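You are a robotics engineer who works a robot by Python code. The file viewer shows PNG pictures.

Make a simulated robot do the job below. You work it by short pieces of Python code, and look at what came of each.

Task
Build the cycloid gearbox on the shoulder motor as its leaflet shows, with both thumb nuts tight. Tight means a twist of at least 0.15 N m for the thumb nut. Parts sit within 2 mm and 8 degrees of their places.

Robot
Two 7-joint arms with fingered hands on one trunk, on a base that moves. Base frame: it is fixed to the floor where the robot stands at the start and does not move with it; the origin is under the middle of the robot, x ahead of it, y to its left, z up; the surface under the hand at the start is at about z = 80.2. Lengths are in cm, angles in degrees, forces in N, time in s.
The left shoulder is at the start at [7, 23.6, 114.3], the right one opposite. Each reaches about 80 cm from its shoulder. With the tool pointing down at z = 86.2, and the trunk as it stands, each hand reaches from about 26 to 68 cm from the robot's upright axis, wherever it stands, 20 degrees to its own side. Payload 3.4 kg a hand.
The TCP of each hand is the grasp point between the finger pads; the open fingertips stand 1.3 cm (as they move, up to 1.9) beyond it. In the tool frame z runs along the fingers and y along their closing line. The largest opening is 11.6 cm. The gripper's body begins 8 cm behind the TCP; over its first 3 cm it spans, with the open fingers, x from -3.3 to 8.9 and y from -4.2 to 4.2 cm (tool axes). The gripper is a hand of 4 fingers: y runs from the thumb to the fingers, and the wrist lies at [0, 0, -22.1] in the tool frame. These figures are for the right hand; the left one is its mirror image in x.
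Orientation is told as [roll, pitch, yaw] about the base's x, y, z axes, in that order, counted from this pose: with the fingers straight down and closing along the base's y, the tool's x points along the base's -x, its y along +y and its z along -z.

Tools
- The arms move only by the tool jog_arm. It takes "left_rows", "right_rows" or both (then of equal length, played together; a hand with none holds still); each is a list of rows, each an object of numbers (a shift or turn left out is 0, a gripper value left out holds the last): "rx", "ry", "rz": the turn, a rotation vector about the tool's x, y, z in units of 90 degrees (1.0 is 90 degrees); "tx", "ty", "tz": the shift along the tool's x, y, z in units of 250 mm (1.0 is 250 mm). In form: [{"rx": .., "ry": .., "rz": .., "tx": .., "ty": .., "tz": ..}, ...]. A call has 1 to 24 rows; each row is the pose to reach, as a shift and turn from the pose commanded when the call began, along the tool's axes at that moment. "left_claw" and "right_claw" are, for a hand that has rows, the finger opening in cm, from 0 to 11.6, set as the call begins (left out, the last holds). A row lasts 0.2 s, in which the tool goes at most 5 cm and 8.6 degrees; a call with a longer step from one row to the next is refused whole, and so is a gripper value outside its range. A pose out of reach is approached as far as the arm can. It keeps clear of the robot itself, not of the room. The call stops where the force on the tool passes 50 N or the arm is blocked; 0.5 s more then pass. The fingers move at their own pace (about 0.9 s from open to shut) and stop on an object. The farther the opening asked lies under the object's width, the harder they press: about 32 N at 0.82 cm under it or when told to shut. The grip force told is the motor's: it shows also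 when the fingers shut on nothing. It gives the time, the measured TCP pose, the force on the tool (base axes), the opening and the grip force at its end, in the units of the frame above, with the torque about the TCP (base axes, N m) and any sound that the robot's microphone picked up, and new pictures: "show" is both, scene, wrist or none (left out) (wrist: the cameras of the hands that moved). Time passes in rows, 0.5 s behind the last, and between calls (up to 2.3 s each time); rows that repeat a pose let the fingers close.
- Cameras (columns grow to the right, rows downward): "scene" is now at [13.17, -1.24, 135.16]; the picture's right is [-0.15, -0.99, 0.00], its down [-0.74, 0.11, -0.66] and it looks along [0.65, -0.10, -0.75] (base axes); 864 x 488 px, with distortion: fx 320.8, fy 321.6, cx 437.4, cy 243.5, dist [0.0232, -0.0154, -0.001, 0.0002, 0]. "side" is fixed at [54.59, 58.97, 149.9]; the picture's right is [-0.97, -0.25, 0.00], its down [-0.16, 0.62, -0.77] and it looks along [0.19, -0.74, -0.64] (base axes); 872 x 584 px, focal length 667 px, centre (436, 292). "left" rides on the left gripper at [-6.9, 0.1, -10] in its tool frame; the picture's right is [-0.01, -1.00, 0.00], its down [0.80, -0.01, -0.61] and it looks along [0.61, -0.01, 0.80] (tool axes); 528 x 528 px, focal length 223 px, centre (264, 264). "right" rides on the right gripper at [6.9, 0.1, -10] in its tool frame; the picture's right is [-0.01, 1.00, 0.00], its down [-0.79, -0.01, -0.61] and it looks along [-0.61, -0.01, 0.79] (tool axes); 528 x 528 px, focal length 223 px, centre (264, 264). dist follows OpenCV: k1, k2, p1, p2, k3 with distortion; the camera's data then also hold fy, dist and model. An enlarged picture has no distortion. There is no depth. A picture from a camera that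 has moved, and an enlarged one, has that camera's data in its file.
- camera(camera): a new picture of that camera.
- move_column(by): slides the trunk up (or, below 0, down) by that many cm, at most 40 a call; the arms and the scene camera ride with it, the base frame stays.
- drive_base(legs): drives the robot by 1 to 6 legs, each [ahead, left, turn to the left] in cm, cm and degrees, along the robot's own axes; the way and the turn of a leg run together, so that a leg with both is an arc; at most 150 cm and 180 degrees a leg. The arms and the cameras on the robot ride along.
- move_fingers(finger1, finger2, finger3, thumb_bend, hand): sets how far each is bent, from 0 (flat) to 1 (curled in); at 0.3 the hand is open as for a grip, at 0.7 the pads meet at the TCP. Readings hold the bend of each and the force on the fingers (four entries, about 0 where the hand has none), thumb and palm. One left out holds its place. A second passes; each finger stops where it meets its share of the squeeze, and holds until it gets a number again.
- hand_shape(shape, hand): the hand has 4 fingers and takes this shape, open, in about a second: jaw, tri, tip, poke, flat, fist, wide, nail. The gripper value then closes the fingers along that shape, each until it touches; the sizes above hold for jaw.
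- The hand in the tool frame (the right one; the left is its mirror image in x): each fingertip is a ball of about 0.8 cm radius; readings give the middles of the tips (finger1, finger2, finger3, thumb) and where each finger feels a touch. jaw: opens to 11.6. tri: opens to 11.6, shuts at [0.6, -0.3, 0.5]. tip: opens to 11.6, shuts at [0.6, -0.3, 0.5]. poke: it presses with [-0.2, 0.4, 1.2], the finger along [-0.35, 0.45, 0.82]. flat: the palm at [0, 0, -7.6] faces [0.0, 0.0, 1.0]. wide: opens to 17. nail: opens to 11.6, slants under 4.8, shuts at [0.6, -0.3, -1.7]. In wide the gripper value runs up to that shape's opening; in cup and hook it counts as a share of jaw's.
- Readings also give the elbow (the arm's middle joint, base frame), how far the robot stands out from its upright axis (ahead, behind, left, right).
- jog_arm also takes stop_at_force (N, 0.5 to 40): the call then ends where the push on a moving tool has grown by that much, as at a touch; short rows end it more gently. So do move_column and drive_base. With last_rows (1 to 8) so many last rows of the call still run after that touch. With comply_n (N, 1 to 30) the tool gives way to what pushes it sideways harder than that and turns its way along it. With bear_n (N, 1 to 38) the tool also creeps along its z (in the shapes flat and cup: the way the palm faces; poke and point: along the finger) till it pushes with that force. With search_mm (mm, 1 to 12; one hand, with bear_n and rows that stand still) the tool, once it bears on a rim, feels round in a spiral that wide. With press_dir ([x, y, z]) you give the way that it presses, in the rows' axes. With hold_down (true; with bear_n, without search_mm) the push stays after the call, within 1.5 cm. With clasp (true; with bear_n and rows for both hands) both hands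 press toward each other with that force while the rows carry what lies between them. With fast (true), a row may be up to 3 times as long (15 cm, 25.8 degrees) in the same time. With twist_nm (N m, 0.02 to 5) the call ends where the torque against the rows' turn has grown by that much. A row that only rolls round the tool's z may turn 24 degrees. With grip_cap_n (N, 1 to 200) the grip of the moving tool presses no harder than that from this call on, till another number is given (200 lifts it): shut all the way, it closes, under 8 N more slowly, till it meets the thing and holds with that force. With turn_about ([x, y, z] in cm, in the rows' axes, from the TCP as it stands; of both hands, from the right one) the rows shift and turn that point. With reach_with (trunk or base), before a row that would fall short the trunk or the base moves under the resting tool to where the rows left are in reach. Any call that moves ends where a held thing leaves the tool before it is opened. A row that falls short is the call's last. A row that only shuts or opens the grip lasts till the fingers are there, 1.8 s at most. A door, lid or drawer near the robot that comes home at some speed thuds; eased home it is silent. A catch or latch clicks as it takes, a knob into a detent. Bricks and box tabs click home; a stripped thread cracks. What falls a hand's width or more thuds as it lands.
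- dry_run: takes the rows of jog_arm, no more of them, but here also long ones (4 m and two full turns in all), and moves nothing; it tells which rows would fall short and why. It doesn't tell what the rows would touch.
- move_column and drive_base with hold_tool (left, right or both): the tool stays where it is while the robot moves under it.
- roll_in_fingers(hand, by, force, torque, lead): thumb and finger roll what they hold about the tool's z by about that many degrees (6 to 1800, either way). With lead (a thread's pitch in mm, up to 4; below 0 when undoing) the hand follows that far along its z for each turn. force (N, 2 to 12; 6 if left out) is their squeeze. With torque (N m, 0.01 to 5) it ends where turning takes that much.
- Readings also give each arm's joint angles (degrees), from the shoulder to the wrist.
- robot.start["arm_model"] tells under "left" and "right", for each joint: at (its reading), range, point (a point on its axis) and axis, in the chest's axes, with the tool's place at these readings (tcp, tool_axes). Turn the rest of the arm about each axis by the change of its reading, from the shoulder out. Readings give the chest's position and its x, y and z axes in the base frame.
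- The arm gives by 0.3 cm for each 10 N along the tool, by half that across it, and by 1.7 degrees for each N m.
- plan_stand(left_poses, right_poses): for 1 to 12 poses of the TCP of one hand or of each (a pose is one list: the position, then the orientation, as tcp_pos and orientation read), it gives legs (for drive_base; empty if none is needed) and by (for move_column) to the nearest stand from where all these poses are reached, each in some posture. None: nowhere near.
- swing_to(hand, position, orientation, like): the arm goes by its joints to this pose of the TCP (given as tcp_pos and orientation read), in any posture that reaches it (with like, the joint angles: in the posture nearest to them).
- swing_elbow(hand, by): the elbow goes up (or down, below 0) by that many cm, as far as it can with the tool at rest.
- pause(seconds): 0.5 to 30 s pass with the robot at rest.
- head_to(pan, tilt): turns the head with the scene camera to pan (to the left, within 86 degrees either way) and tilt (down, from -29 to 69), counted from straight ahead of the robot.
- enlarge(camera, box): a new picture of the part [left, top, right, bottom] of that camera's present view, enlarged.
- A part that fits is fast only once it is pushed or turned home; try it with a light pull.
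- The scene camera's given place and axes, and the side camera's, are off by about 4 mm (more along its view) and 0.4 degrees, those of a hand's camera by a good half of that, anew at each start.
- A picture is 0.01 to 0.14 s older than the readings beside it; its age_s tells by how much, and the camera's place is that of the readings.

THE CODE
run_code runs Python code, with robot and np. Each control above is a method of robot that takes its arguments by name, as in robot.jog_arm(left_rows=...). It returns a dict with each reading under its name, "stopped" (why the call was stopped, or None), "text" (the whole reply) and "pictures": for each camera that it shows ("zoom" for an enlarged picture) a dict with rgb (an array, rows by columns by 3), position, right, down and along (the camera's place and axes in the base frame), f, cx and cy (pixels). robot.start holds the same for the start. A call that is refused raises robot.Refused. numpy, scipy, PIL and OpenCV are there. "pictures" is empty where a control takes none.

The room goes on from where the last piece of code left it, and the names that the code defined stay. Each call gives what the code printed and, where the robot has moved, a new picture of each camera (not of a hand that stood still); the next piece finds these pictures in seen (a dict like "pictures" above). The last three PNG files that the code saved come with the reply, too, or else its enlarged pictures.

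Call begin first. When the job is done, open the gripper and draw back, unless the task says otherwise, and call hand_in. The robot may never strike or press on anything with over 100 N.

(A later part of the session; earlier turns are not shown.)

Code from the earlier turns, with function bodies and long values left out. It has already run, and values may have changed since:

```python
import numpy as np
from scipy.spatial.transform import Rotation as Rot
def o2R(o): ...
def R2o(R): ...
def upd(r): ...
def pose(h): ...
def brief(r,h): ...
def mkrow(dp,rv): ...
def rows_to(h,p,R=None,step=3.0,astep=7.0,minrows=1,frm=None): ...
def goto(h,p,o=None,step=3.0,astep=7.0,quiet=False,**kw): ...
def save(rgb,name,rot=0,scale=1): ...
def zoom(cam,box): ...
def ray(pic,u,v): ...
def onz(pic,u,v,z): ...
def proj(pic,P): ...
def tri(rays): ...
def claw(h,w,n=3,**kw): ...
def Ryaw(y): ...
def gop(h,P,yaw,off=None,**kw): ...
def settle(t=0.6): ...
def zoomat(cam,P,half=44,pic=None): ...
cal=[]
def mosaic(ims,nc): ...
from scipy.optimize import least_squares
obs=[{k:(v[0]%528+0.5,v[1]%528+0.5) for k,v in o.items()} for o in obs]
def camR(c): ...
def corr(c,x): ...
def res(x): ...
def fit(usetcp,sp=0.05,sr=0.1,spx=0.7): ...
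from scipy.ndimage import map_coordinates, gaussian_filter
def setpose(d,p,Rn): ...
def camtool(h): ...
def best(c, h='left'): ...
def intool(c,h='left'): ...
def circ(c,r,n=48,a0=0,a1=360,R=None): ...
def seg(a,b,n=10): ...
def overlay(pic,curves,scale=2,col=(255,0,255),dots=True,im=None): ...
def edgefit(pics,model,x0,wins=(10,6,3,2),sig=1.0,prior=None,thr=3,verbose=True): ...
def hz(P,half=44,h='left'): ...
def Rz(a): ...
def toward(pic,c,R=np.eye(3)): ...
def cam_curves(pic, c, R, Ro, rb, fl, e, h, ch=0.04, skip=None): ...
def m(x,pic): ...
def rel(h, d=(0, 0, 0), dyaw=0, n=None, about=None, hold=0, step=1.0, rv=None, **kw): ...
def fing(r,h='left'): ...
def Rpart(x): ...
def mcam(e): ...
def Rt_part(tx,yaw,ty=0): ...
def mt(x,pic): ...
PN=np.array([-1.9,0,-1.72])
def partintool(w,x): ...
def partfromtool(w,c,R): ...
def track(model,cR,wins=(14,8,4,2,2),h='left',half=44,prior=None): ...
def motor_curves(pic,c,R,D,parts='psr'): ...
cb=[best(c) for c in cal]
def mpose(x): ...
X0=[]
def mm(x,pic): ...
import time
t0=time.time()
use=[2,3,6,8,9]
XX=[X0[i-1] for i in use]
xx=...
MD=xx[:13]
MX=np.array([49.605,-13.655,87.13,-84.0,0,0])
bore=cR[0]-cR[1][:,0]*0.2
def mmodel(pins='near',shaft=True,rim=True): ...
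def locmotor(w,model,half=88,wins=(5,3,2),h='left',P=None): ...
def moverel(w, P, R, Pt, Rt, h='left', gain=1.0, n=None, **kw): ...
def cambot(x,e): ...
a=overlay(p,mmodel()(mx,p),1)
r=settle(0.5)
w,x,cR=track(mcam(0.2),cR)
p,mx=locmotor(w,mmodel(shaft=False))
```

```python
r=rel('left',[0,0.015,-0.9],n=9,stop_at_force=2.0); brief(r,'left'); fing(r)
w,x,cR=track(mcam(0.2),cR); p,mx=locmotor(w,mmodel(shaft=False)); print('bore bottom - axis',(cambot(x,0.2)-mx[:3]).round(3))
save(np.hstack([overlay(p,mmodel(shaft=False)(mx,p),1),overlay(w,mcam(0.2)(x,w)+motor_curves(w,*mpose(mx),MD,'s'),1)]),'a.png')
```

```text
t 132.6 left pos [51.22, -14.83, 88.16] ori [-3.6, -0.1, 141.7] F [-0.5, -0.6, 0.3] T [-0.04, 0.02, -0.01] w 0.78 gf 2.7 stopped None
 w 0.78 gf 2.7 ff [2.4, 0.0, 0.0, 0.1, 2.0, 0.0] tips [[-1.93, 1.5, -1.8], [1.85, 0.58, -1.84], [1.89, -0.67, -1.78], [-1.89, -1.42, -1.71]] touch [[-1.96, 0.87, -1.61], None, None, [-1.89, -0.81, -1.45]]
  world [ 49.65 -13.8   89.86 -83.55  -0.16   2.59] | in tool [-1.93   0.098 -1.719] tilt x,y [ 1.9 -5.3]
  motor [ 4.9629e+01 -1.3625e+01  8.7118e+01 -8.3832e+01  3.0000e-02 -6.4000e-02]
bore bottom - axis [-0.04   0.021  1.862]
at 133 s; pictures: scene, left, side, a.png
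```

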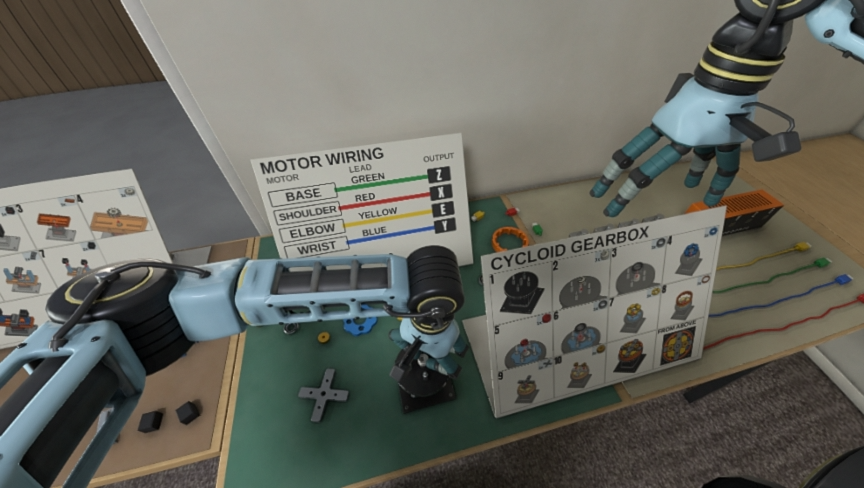

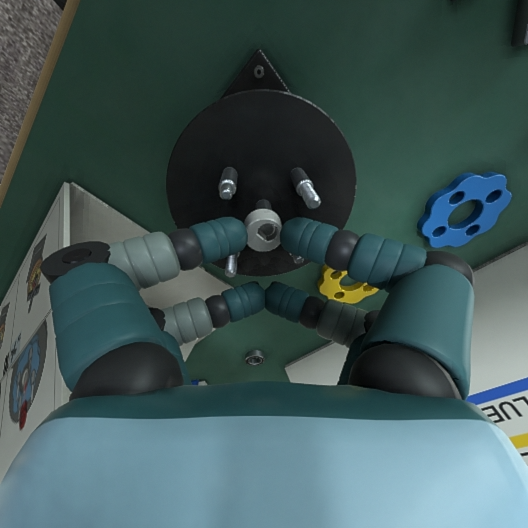

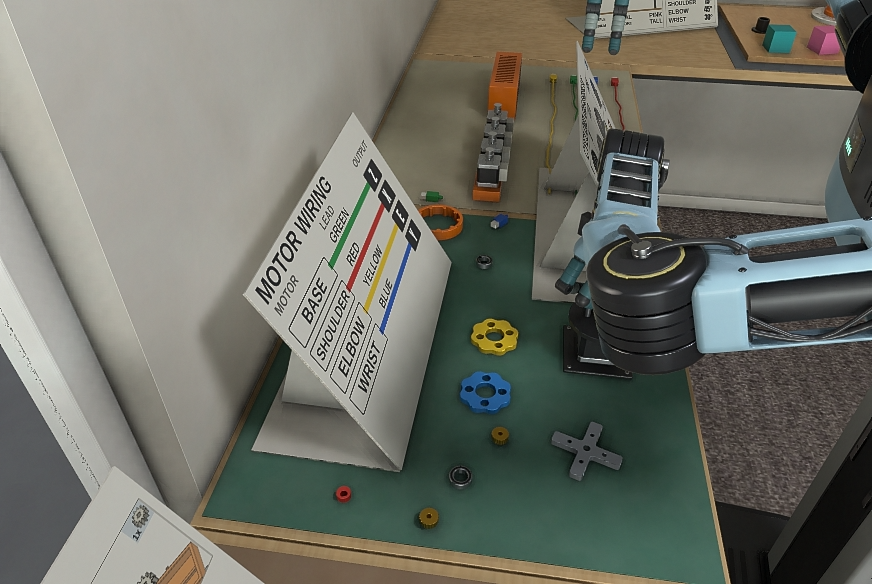

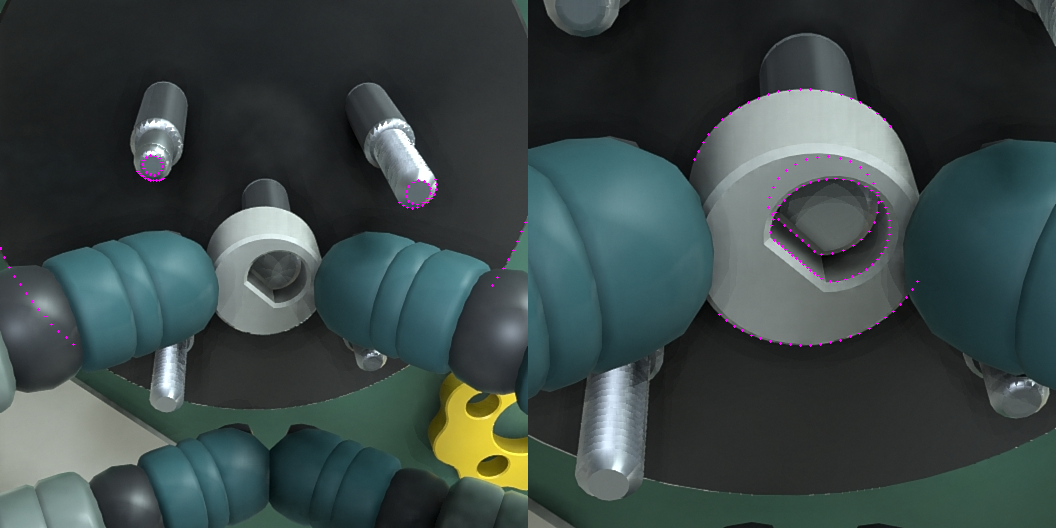

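```python
r=rel('left',[0,0,-2.0],n=16,stop_at_force=2.0); brief(r,'left'); fing(r)
w,x,cR=track(mcam(0.2),cR); p,mx=locmotor(w,mmodel(shaft=True,rim=False)); print('bore bottom - axis',(cambot(x,0.2)-mx[:3]).round(3))
save(np.hstack([overlay(p,mmodel(shaft=True)(mx,p),1),overlay(w,mcam(0.2)(x,w)+motor_curves(w,*mpose(mx),MD,'s'),1)]),'a.png')
```

```text
t 136.0 left pos [51.11, -14.89, 86.76] ori [-3.6, 0.0, 141.6] F [-0.2, 1.7, 0.1] T [-0.01, 0.0, 0.0] w 0.84 gf 2.5 stopped stopped in row 15 (left hand): the force on the tool changed by as much as was asked; the commanded pose now lies on the row's line, as far along as the tool got
 w 0.84 gf 2.5 ff [1.7, 0.1, 0.0, 0.1, 1.8, 0.0] tips [[-1.93, 1.5, -1.8], [1.85, 0.58, -1.84], [1.89, -0.67, -1.78], [-1.94, -1.32, -1.85]] touch [[-1.96, 0.94, -1.72], None, None, [-1.87, -0.82, -1.5]]
  world [ 49.48 -13.78  88.44 -86.57  -1.77  -2.36] | in tool [-1.997  0.11  -1.725] tilt x,y [-2.9 -3.5]
  motor [ 4.9502e+01 -1.3589e+01  8.7281e+01 -8.3892e+01 -6.0000e-03 -3.0000e-02]
bore bottom - axis [-0.002 -0.018  0.273]
at 136 s; pictures: scene, left, side, a.png
```

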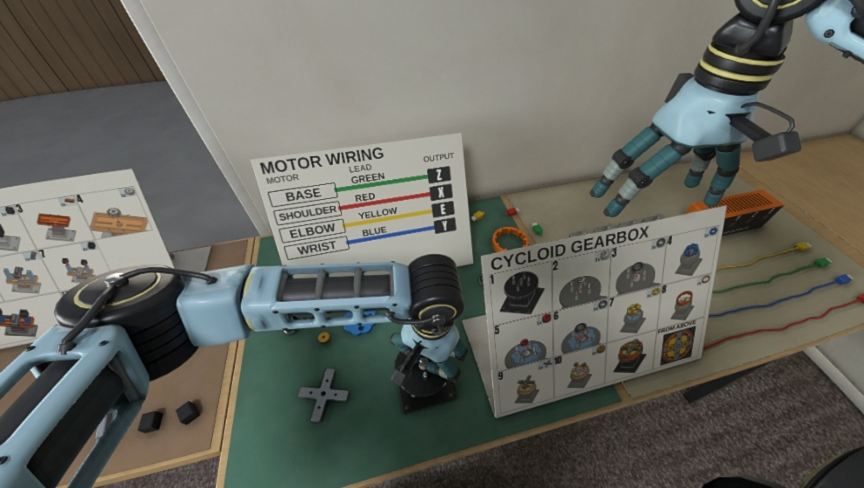

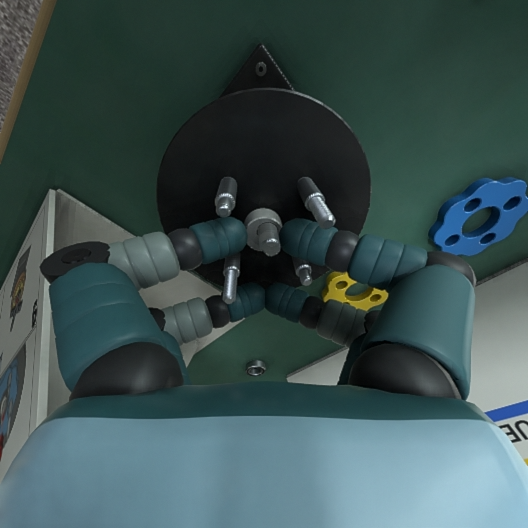

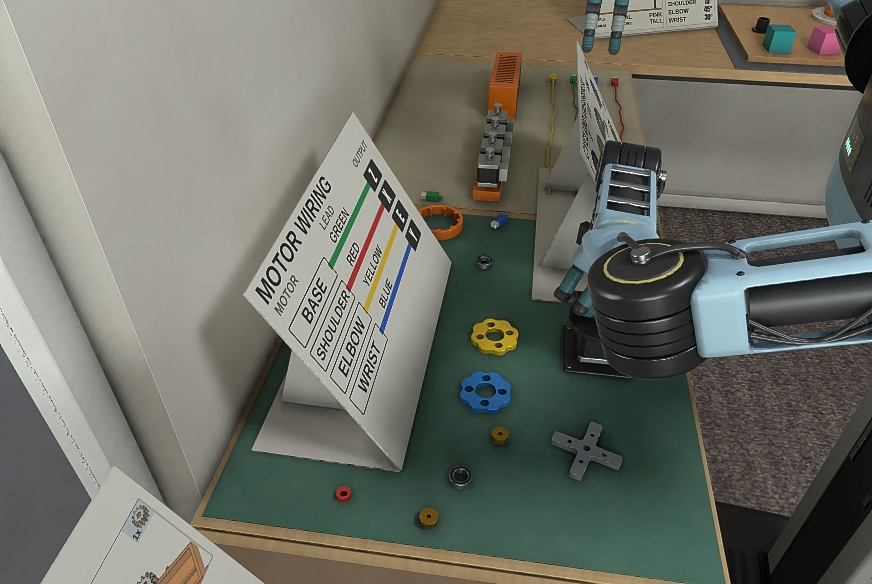

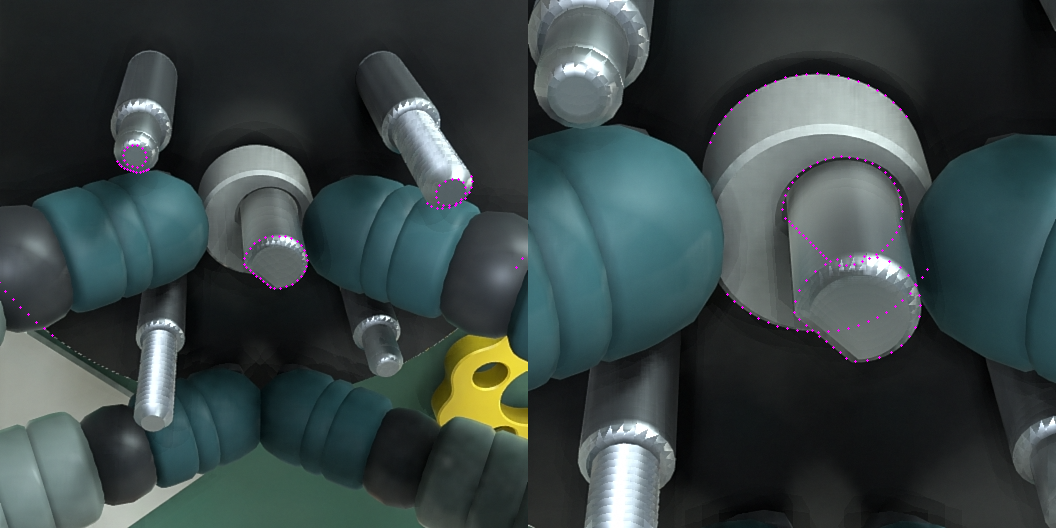

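```python
r=claw('left',2.6,n=4); fing(r)
a=hz(MX[:3]+[0,0,1])
r=rel('left',[0,0,6],step=1.0,stop_at_force=6); brief(r,'left')
r=gop('left',[MX[0],MX[1],94.5],141,off=PN); r=claw('left',4.5); r=settle()
w=hz(MX[:3]+[0,0,1.5],50); p,mx=locmotor(w,mmodel('all',rim=False),half=60)
cx=np.r_[mx[:3]+Rz(mx[3])@[0.2,0,0.88],mx[3],0,0]
save(np.hstack([a['rgb'],overlay(w,mcam(0.2)(cx,w)+mmodel('all',rim=False)(mx,w),1)]),'a.png',scale=1.4)
```

```text
w 2.6 gf 0.1 ff [0.0, 0.0, 0.0, 0.0, 0.0, 0.0] tips [[-1.86, 2.09, -1.74], [1.99, 2.08, -1.8], [1.87, -2.12, -1.73], [-1.8, -2.08, -1.76]] touch None
t 140.5 left pos [51.15, -14.91, 92.66] ori [-3.6, 0.0, 141.7] F [-0.8, 0.0, 1.1] T [0.0, 0.0, -0.03] w 2.6 gf 0.1 stopped None
t 141.1 left pos [51.1, -14.71, 92.82] ori [-0.3, -0.2, 141.2] F [-0.4, 0.4, 0.7] T [0.01, -0.01, -0.02] w 2.6 gf 0.0 stopped None
  motor [ 4.9504e+01 -1.3615e+01  8.7128e+01 -8.3895e+01 -4.0000e-03 -1.8200e-01]
at 143 s; pictures: scene, left, side, a.png
```

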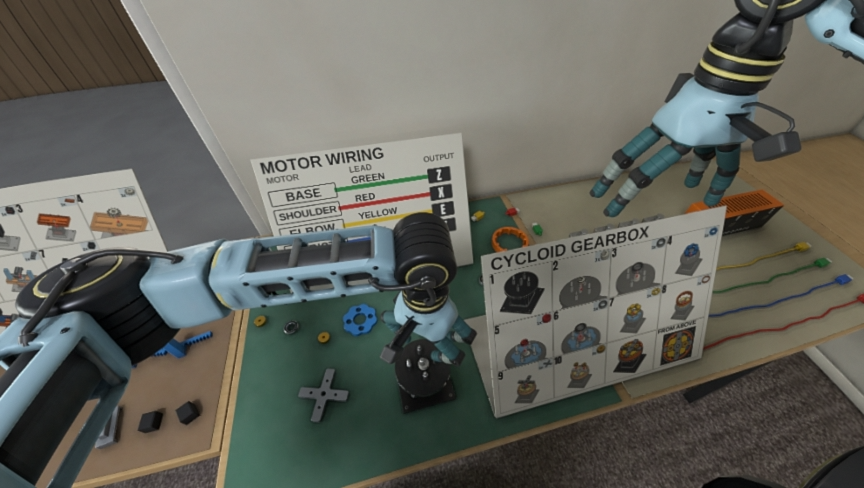

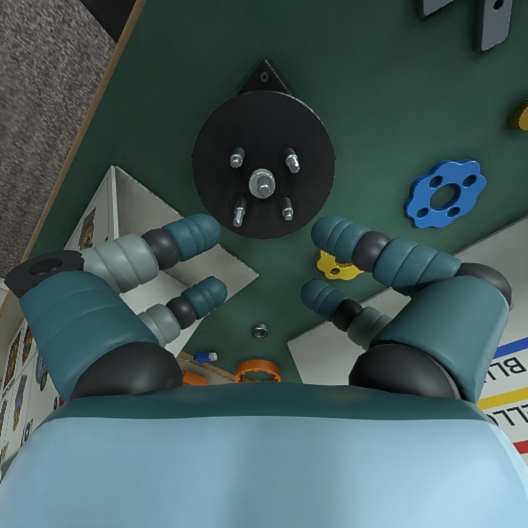

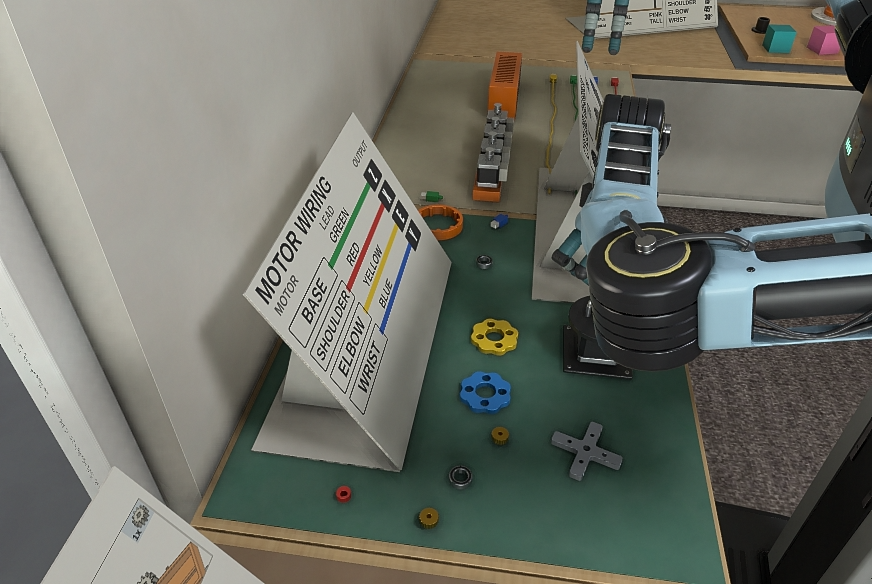

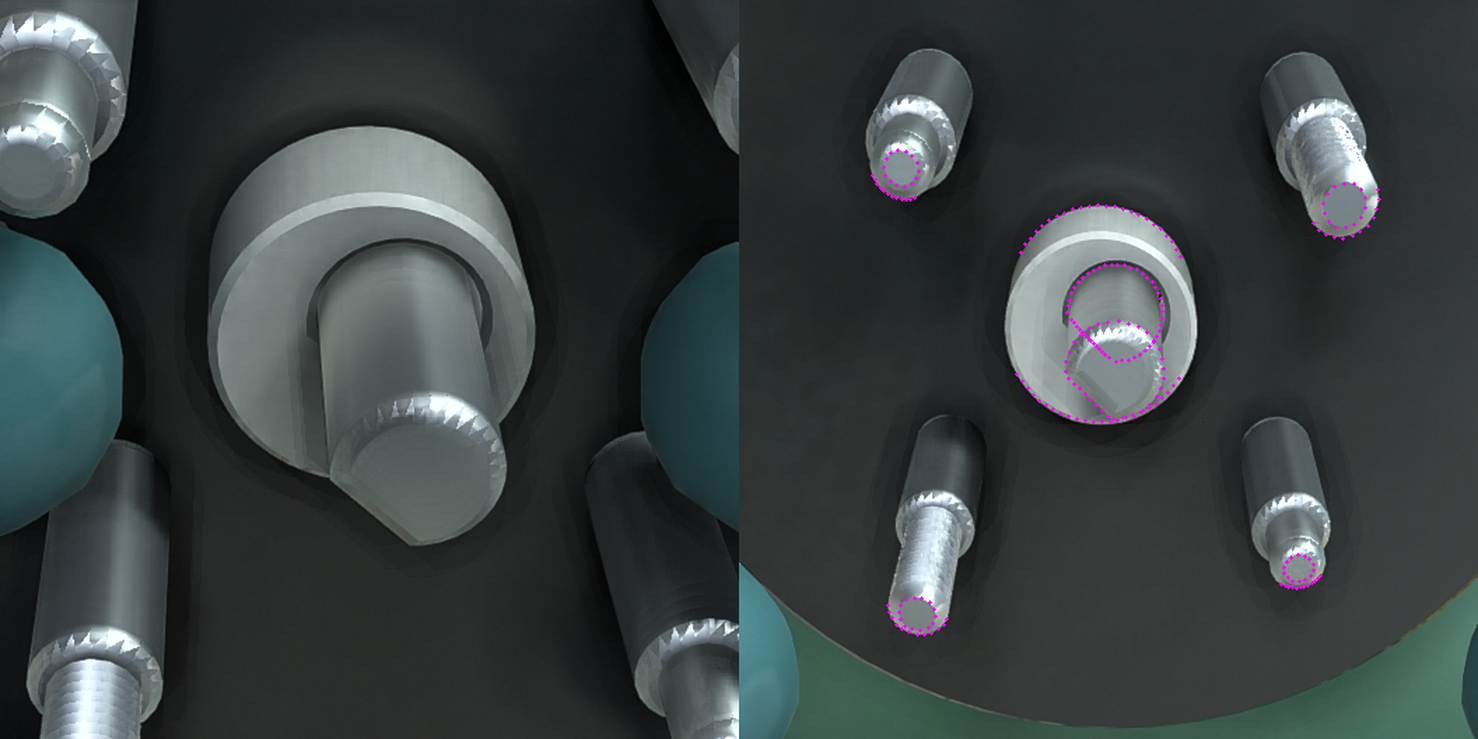

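```python
r=gop('left',[56,0,96],90,off=PN,astep=8)
r=gop('left',[63.9,12.3,90],51,off=PN,astep=8)
r=gop('left',[63.9,12.3,84],51,off=PN,step=1.5); r=settle(); print(r['left_joint angles'])
w=hz([63.9,12.3,80.9],50); save(w['rgb'],'a.png',scale=2)
```

```text
t 144.7 left pos [56.06, -1.69, 94.16] ori [-0.1, 0.4, 89.8] F [1.0, 0.3, -0.2] T [-0.03, 0.02, -0.01] w 4.44 gf 0.1 stopped None
t 146.6 left pos [62.55, 10.61, 88.51] ori [0.2, 0.3, 50.9] F [0.4, 1.1, -0.7] T [0.0, 0.02, -0.05] w 4.44 gf 0.1 stopped None
t 148.0 left pos [63.17, 10.91, 82.29] ori [0.2, -0.3, 50.8] F [0.3, -1.4, -0.3] T [0.03, 0.02, 0.02] w 4.44 gf 0.2 stopped None
[71.1, 47.0, -95.7, 91.2, -104.4, 71.3, 8.2]
at 149 s; pictures: scene, left, side, a.png
```

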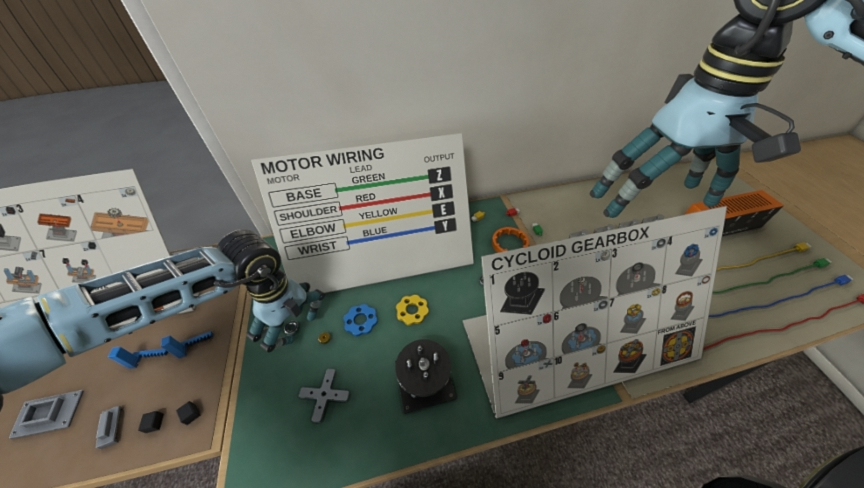

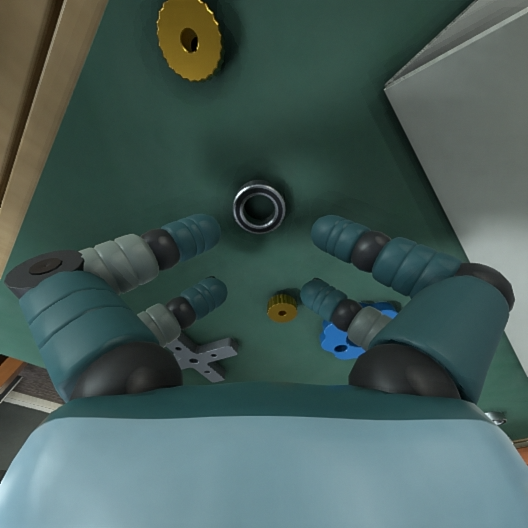

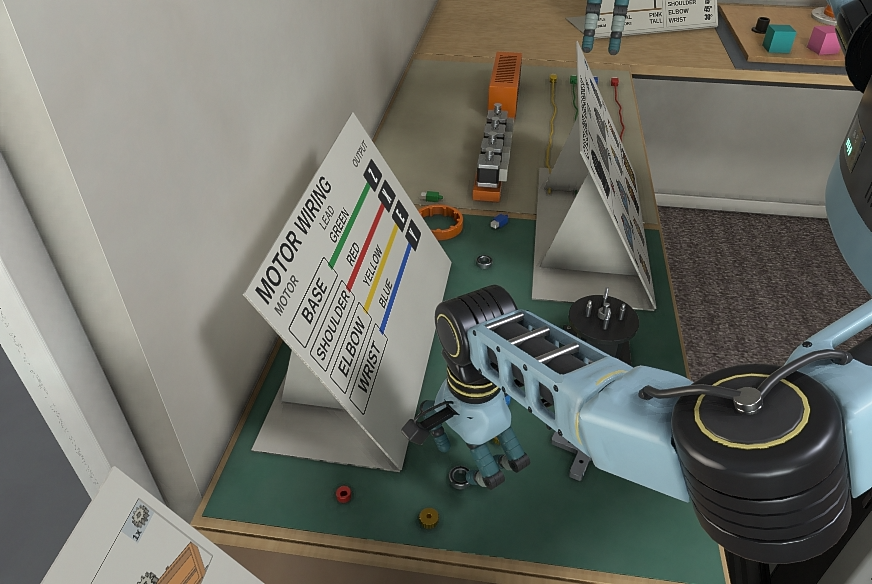

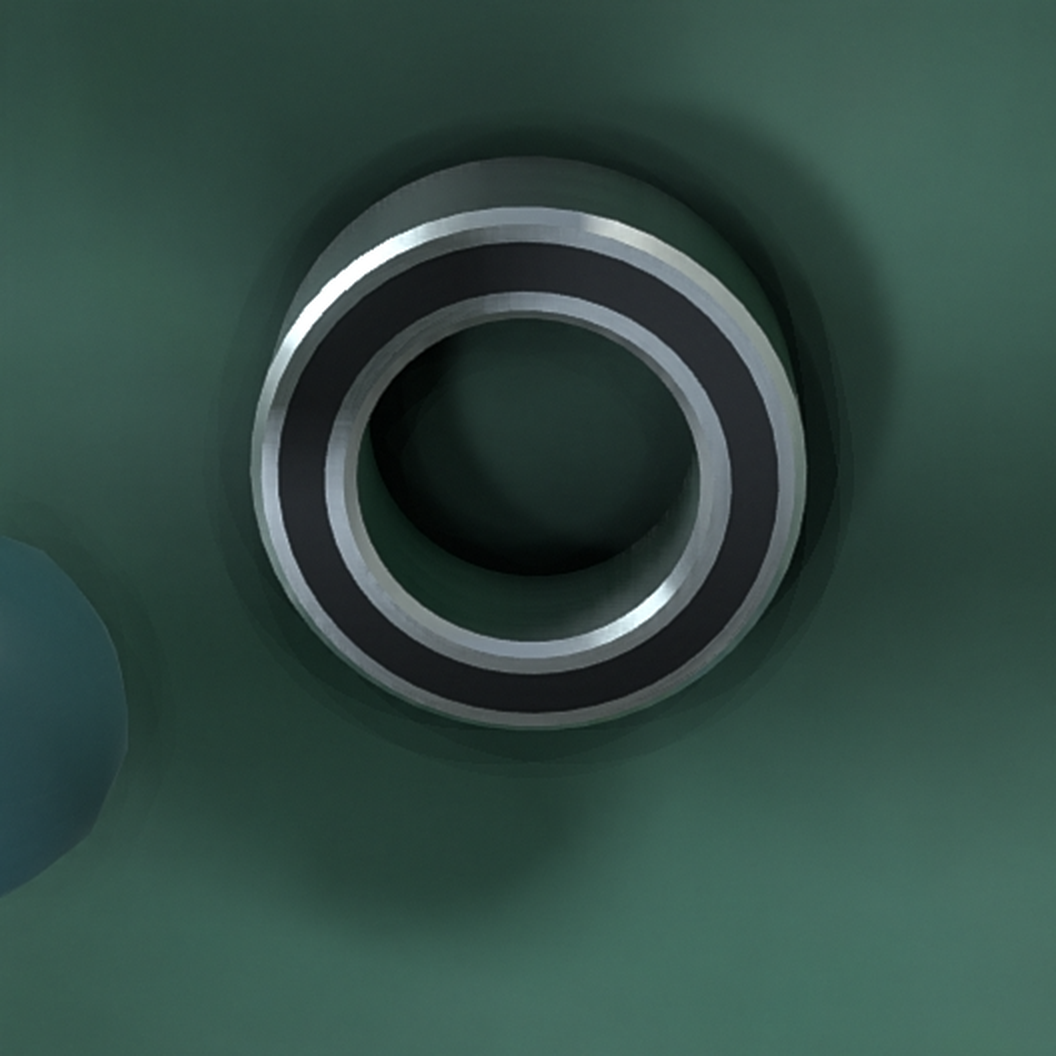

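```python
def brg_curves(pic,c,R,D,held=False):
    Ro,ri,s1,s2,h=D; c=np.array(c); az=toward(pic,c,R); up=R[:,2]
    cv=[circ(c,s1,40,0,351,R),circ(c-up*0.05,ri,30,az+100,az+260,R),circ(c-up*(h-0.05),Ro,20,az-50,az+50,R)]
    if held: cv+=[circ(c,s2,20,az-65,az+65,R),circ(c,s2,20,az+115,az+245,R),circ(c-up*0.05,Ro,20,az-55,az+55,R)]
    else: cv+=[circ(c,s2,40,0,351,R),circ(c-up*0.05,Ro,30,az-80,az+80,R),circ(c-up*(h-0.05),ri,20,az+130,az+230,R)]
    return cv
c0=onz(w,529/2,478/2,81.08); print(c0,[np.linalg.norm(onz(w,u/2,478/2,81.08)-c0).round(3) for u in (252,279,326,359)])
def m(x,pic): return brg_curves(pic,x[:3],np.eye(3),x[3:8])
x=edgefit(w,m,[*c0,1.41,0.875,1.04,1.28,0.88],wins=(4,3,2),prior=lambda x:[(x[2]-81.08)*1000]); BD=x[3:8].copy(); BA=x[:3].copy()
overlay(w,m(x,w)).save('a.png')
```

```text
[63.97479047 12.48094248 81.08      ] [np.float64(1.403), np.float64(1.266), np.float64(1.028), np.float64(0.861)]
fit [63.952 12.458 81.08   1.391  0.903  1.011  1.308  0.854] med res 0.38 n 177
at 149 s; pictures: a.png
```

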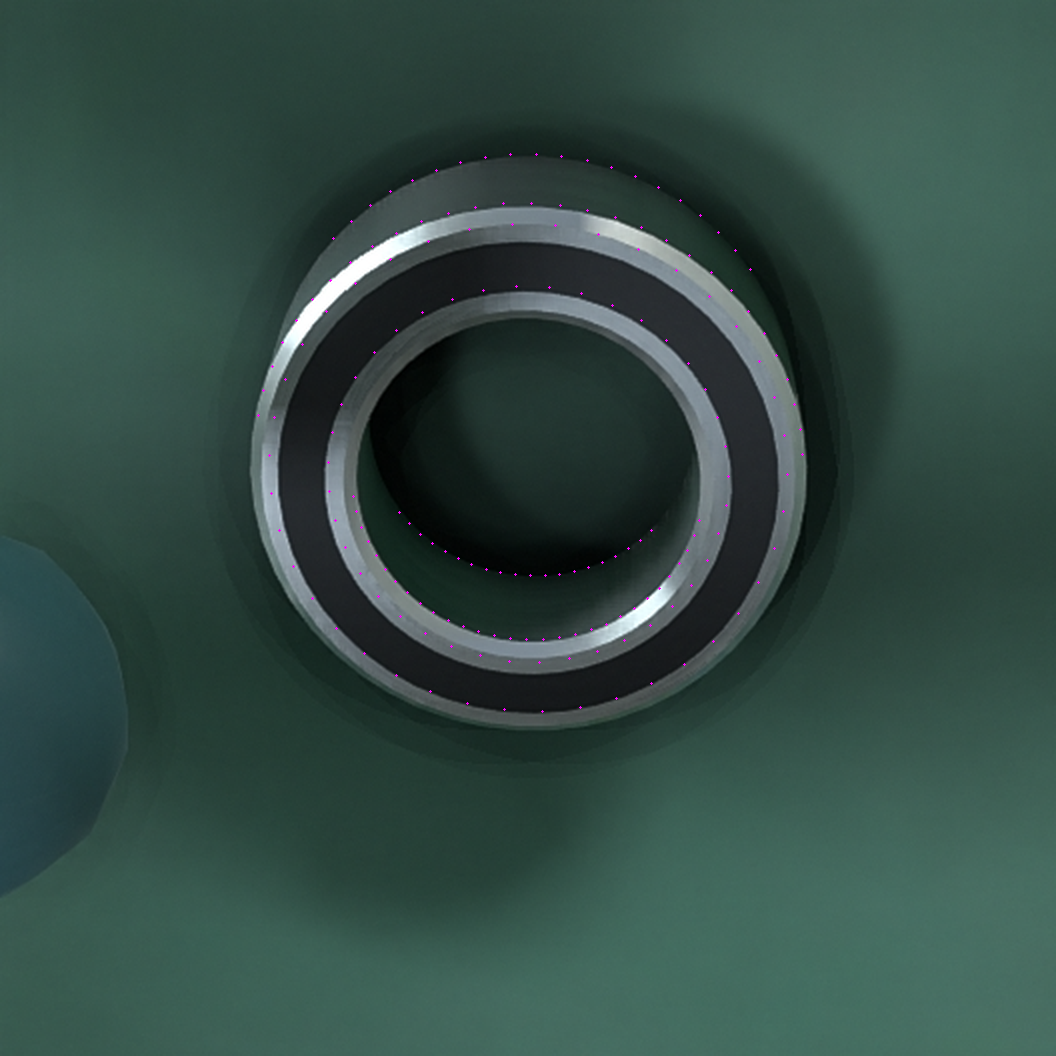

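```python
def circ3(w,pts,z,s=2):
    P=np.array([onz(w,u/s,v/s,z) for u,v in pts]); A=np.c_[2*P[:,:2],np.ones(len(P))]; b=(P[:,:2]**2).sum(1)
    q=np.linalg.lstsq(A,b,rcond=None)[0]; return np.r_[q[:2],z],np.sqrt(q[2]+q[0]**2+q[1]**2)
c0,r2=circ3(w,[(279,475),(778,475),(529,242),(532,713)],81.08); c1,r1=circ3(w,[(326,480),(731,480),(529,292),(531,673)],81.08); print(c0,r2,c1,r1)
x=edgefit(w,m,[*c0,1.41,0.875,r1,r2,0.88],wins=(2,2),prior=lambda x:[(x[2]-81.08)*1000]); BD=x[3:8].copy(); BA=x[:3].copy()
overlay(w,m(x,w)).save('a.png')
```

```text
[63.92270502 12.42059455 81.08      ] 1.2682477146376228 [63.92357203 12.42181255 81.08      ] 1.0286298849150213
fit [63.922 12.422 81.08   1.418  0.87   1.032  1.27   0.872] med res 0.11 n 181
at 149 s; pictures: a.png
```

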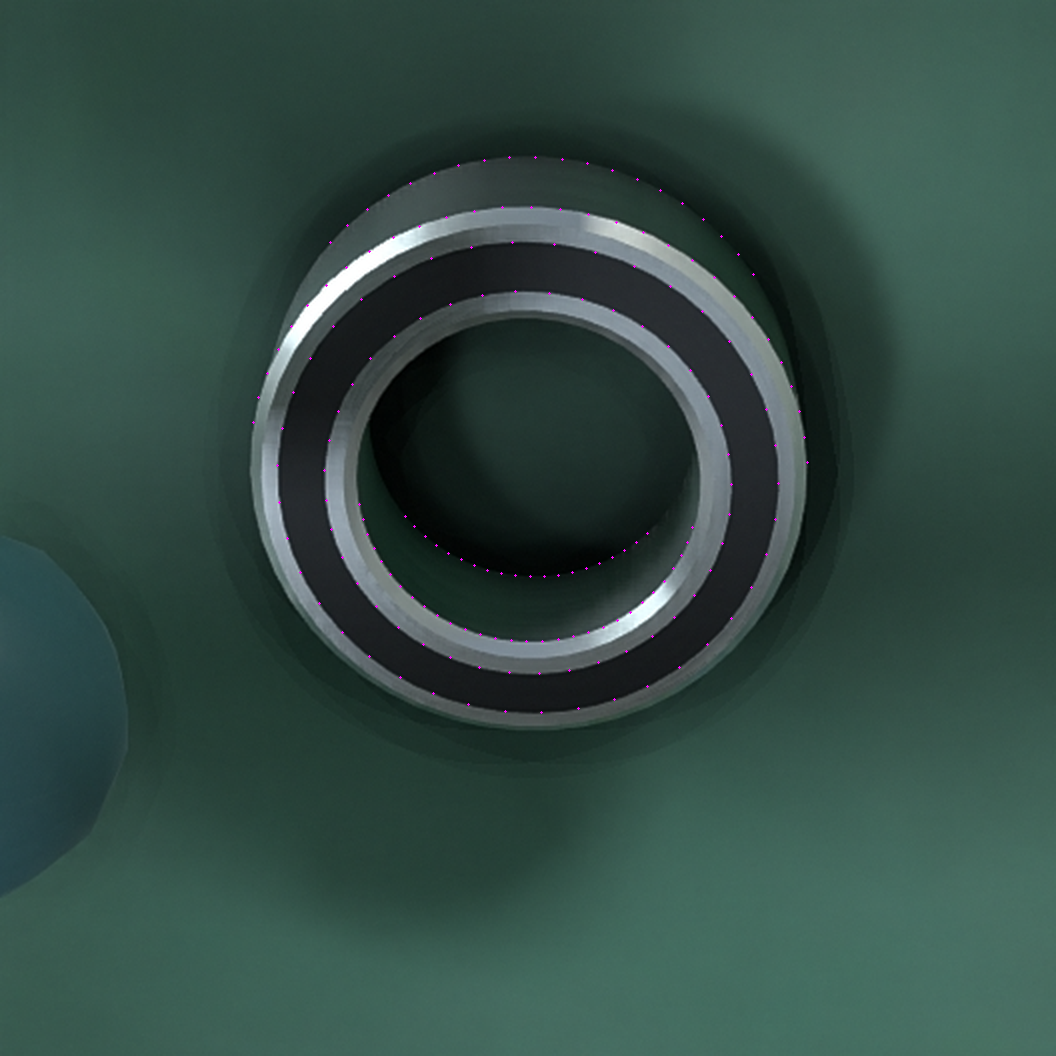

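```python
def coarse(pic,model,x0,rng=0.25,zr=0.0,stp=0.02,sig=1.2):
    im=gaussian_filter(pic['rgb'].astype(float),(sig,sig,0)); gy,gx=np.gradient(im,axis=(0,1))
    x0=np.array(x0,float); cv=model(x0,pic); P=np.vstack(cv)
    N=[]
    for c in cv:
        uv=proj(pic,c); t=np.gradient(uv,axis=0); t/=np.linalg.norm(t,axis=1)[:,None]+1e-9; N.append(np.c_[t[:,1],-t[:,0]])
    N=np.vstack(N); H,W=im.shape[:2]; bestv=(-1,None)
    los=x0[:3]-pic['position']; los/=abs(los[2])
    g=np.arange(-rng,rng+1e-6,stp)
    for dz in (np.arange(-zr,zr+1e-6,0.08) if zr else [0]):
        D=np.array([[a,b,0] for a in g for b in g])+los*dz
        uv=proj(pic,(P[None]+D[:,None]).reshape(-1,3)).reshape(len(D),len(P),2)
        u=np.clip(uv[...,0].astype(int),0,W-1); v=np.clip(uv[...,1].astype(int),0,H-1)
        G=np.linalg.norm(gx[v,u]*N[None,:,0,None]+gy[v,u]*N[None,:,1,None],axis=-1)
        sc=np.sqrt(G).mean(1); j=sc.argmax()
        if sc[j]>bestv[0]: bestv=(sc[j],D[j])
    x0[:3]+=bestv[1]; return x0
def track(model,cR,wins=(3,2,2),h='left',half=44,prior=None,rng=0.2,zr=0.16,stp=0.015):
    p,R=pose(h); w=hz(p+R@cR[0],half,h)
    x=coarse(w,model,partfromtool(w,*cR),rng,zr,stp)
    x=edgefit(w,model,x,wins=wins,verbose=False,prior=prior)
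    c,R=partintool(w,x); up=R[:,2]
    print('  world',x.round(2),'| in tool',c.round(3),'tilt x,y',np.degrees(up[:2]).round(1))
    return w,x,(c,R)
def locate(model,x0,h='left',half=50,prior=None,rng=0.25,zr=0.16,wins=(3,2,2)):
    w=hz(x0[:3],half,h); x=coarse(w,model,x0,rng,zr,0.015); x=edgefit(w,model,x,wins=wins,verbose=False,prior=prior)
    c,R=partintool(w,x); print('  world',x.round(2),'| in tool',c.round(3))
    return w,x,(c,R)
def mbrg(x,pic): return brg_curves(pic,x[:3],Rpart(x),BD,True)
np.set_printoptions(suppress=True,linewidth=200)
pyaw=lambda x:[x[3]*0.1]
r=claw('left',3.7,n=4)
r=gop('left',[BA[0],BA[1],82.2],51,off=PN,step=1); r=settle()
w,x,cR=locate(mbrg,np.r_[BA,0,0,0],prior=lambda x:[x[3],x[4]*5,x[5]*5])
d=w['tR']@(cR[0]-[-1.9,0.03,0]); print(d)
r=rel('left',[d[0],d[1],-0.7],n=4); r=claw('left',3.3,n=2)
r=rel('left',[0,0,-0.8],n=8,stop_at_force=2.0); brief(r,'left')
r=rel('left',n=5,bear_n=4); brief(r,'left'); fing(r)
w,x,cR=locate(mbrg,x,prior=lambda x:[x[3],x[4]*5,x[5]*5])
overlay(w,mbrg(x,w)).save('a.png')
```

```text
t 151.1 left pos [62.49, 10.91, 80.38] ori [0.1, 0.0, 50.9] F [-0.1, -0.3, 0.1] T [0.0, -0.01, -0.01] w 3.71 gf 0.0 stopped None
  world [63.88 12.37 81.06 -0.   -0.06  0.04] | in tool [-2.038 -0.052 -0.712]
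[0.15232244 0.05567139 0.71169268]
t 155.2 left pos [62.67, 10.85, 79.42] ori [0.1, 0.0, 50.9] F [0.1, 0.0, 0.7] T [0.02, -0.01, 0.01] w 3.27 gf 0.1 stopped stopped in row 5 (left hand): the force on the tool changed by as much as was asked; the commanded pose now lies on the row's line, as far along as the tool got
t 156.6 left pos [62.68, 10.89, 79.45] ori [-0.1, 0.1, 50.9] F [-0.1, -0.8, 4.6] T [-0.01, -0.09, -0.01] w 3.29 gf 0.0 stopped None
 w 3.29 gf 0.0 ff [1.2, 0.0, 1.8, 0.0, 1.8, 0.0] tips [[-1.96, 2.37, -1.7], [1.89, 2.46, -1.81], [1.84, -2.34, -1.72], [-1.87, -2.48, -1.71]] touch [[-1.88, 2.24, -0.84], None, [1.9, -2.29, -0.77], [-2.12, -2.28, -0.8]]
  world [63.93 12.39 81.14 -0.   -0.14  0.02] | in tool [-1.924  0.039 -1.675]
at 157 s; pictures: scene, left, side, a.png
```

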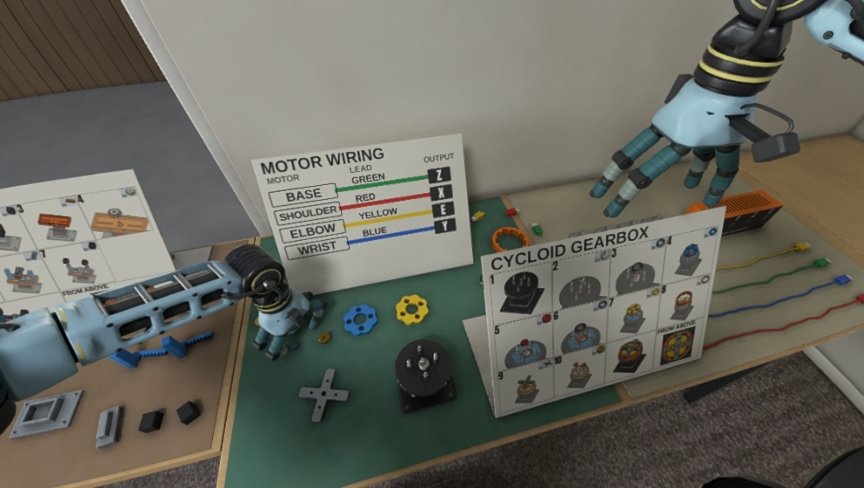

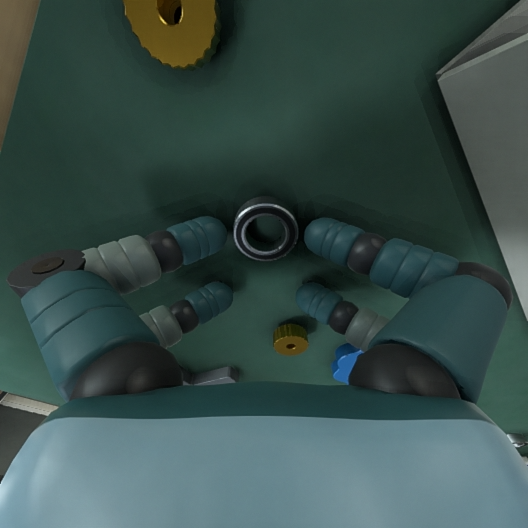

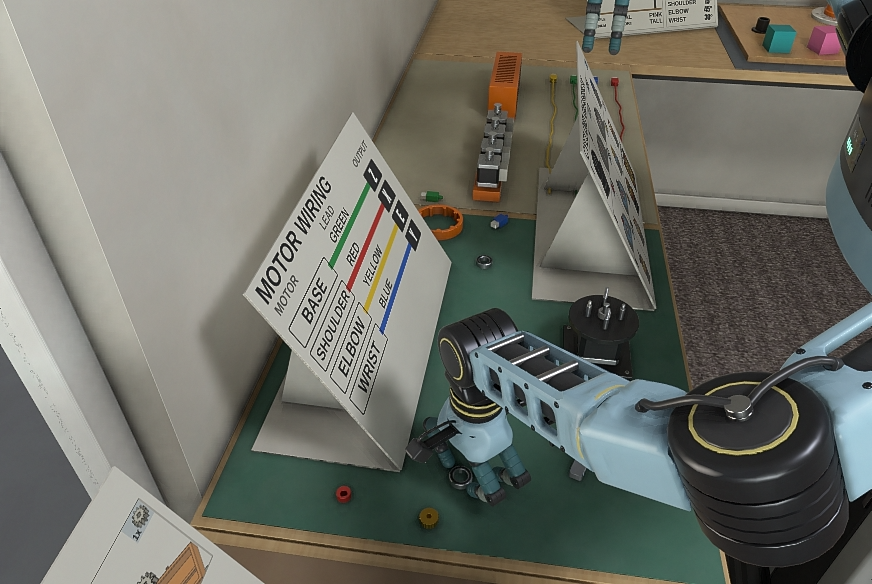

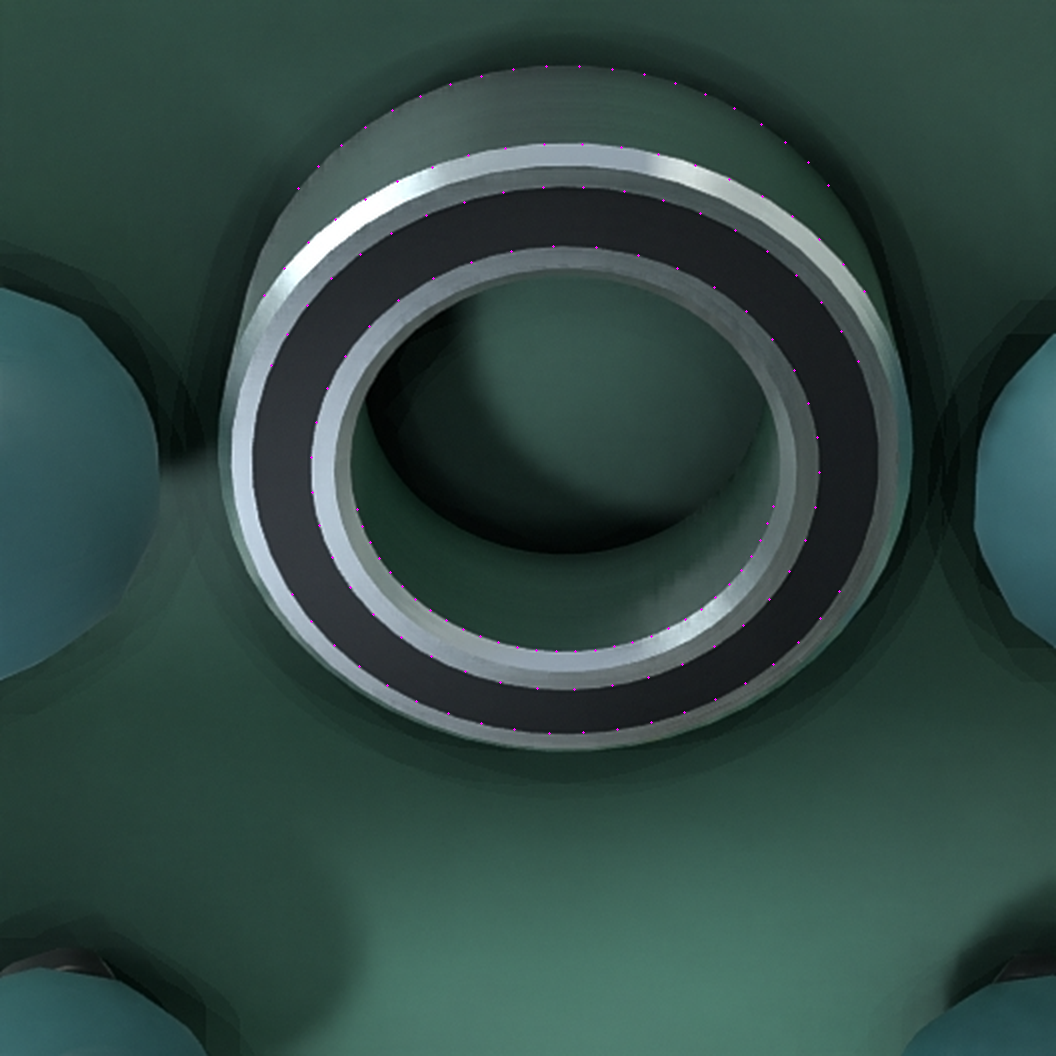

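```python
ims=[]
r=claw('left',0,n=8,grip_cap_n=3,bear_n=4); brief(r,'left'); fing(r)
w,x,cR=track(mbrg,cR,prior=pyaw,half=50); ims.append(overlay(w,mbrg(x,w),1))
for dz in (0.5,0.5):
    r=rel('left',[0,0,dz],n=3); brief(r,'left'); fing(r)
    w,x,cR=track(mbrg,cR,prior=pyaw,half=50); ims.append(overlay(w,mbrg(x,w),1))
save(mosaic(ims,3),'a.png')
```

```text
t 158.4 left pos [62.61, 10.97, 79.3] ori [0.0, 0.1, 51.0] F [0.7, 0.7, 2.2] T [0.05, -0.03, 0.01] w 1.7 gf 3.3 stopped None
 w 1.7 gf 3.3 ff [2.9, 0.0, 0.0, 0.0, 3.4, 0.0] tips [[-1.94, 2.11, -1.76], [1.91, 0.75, -1.84], [1.87, -0.66, -1.77], [-1.86, -1.97, -1.81]] touch [[-1.89, 1.58, -1.52], None, None, [-1.96, -1.48, -1.38]]
  world [63.72 12.44 81.08 -0.95 -0.12  0.02] | in tool [-1.888  0.105 -1.791] tilt x,y [-0.1  0.1]
t 159.3 left pos [62.55, 10.98, 79.51] ori [0.0, 0.2, 51.0] F [0.4, -0.4, -0.8] T [-0.03, 0.01, 0.01] w 1.65 gf 3.6 stopped None
 w 1.65 gf 3.6 ff [2.1, 0.1, 0.0, 0.0, 2.1, 0.0] tips [[-1.94, 2.11, -1.76], [1.91, 0.75, -1.84], [1.87, -0.66, -1.77], [-1.86, -1.97, -1.81]] touch [[-1.89, 1.33, -1.76], None, None, [-1.96, -1.37, -1.7]]
  world [63.75 12.44 81.27 -0.48 -0.26 -0.5 ] | in tool [-1.889  0.084 -1.753] tilt x,y [0.3 0.6]
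t 160.3 left pos [62.57, 10.86, 80.11] ori [0.0, 0.2, 51.0] F [-0.3, 0.3, -0.7] T [-0.01, -0.03, 0.02] w 1.65 gf 3.1 stopped None
 w 1.65 gf 3.1 ff [2.1, 0.1, 0.0, 0.0, 2.1, 0.1] tips [[-1.94, 2.11, -1.76], [1.91, 0.75, -1.84], [1.87, -0.66, -1.77], [-1.86, -1.97, -1.81]] touch [[-1.87, 1.45, -1.72], None, None, [-1.94, -1.25, -1.66]]
  world [63.75 12.43 81.84  1.65 -0.23 -0.51] | in tool [-1.889  0.084 -1.753] tilt x,y [0.3 0.6]
at 160 s; pictures: scene, left, side, a.png
```

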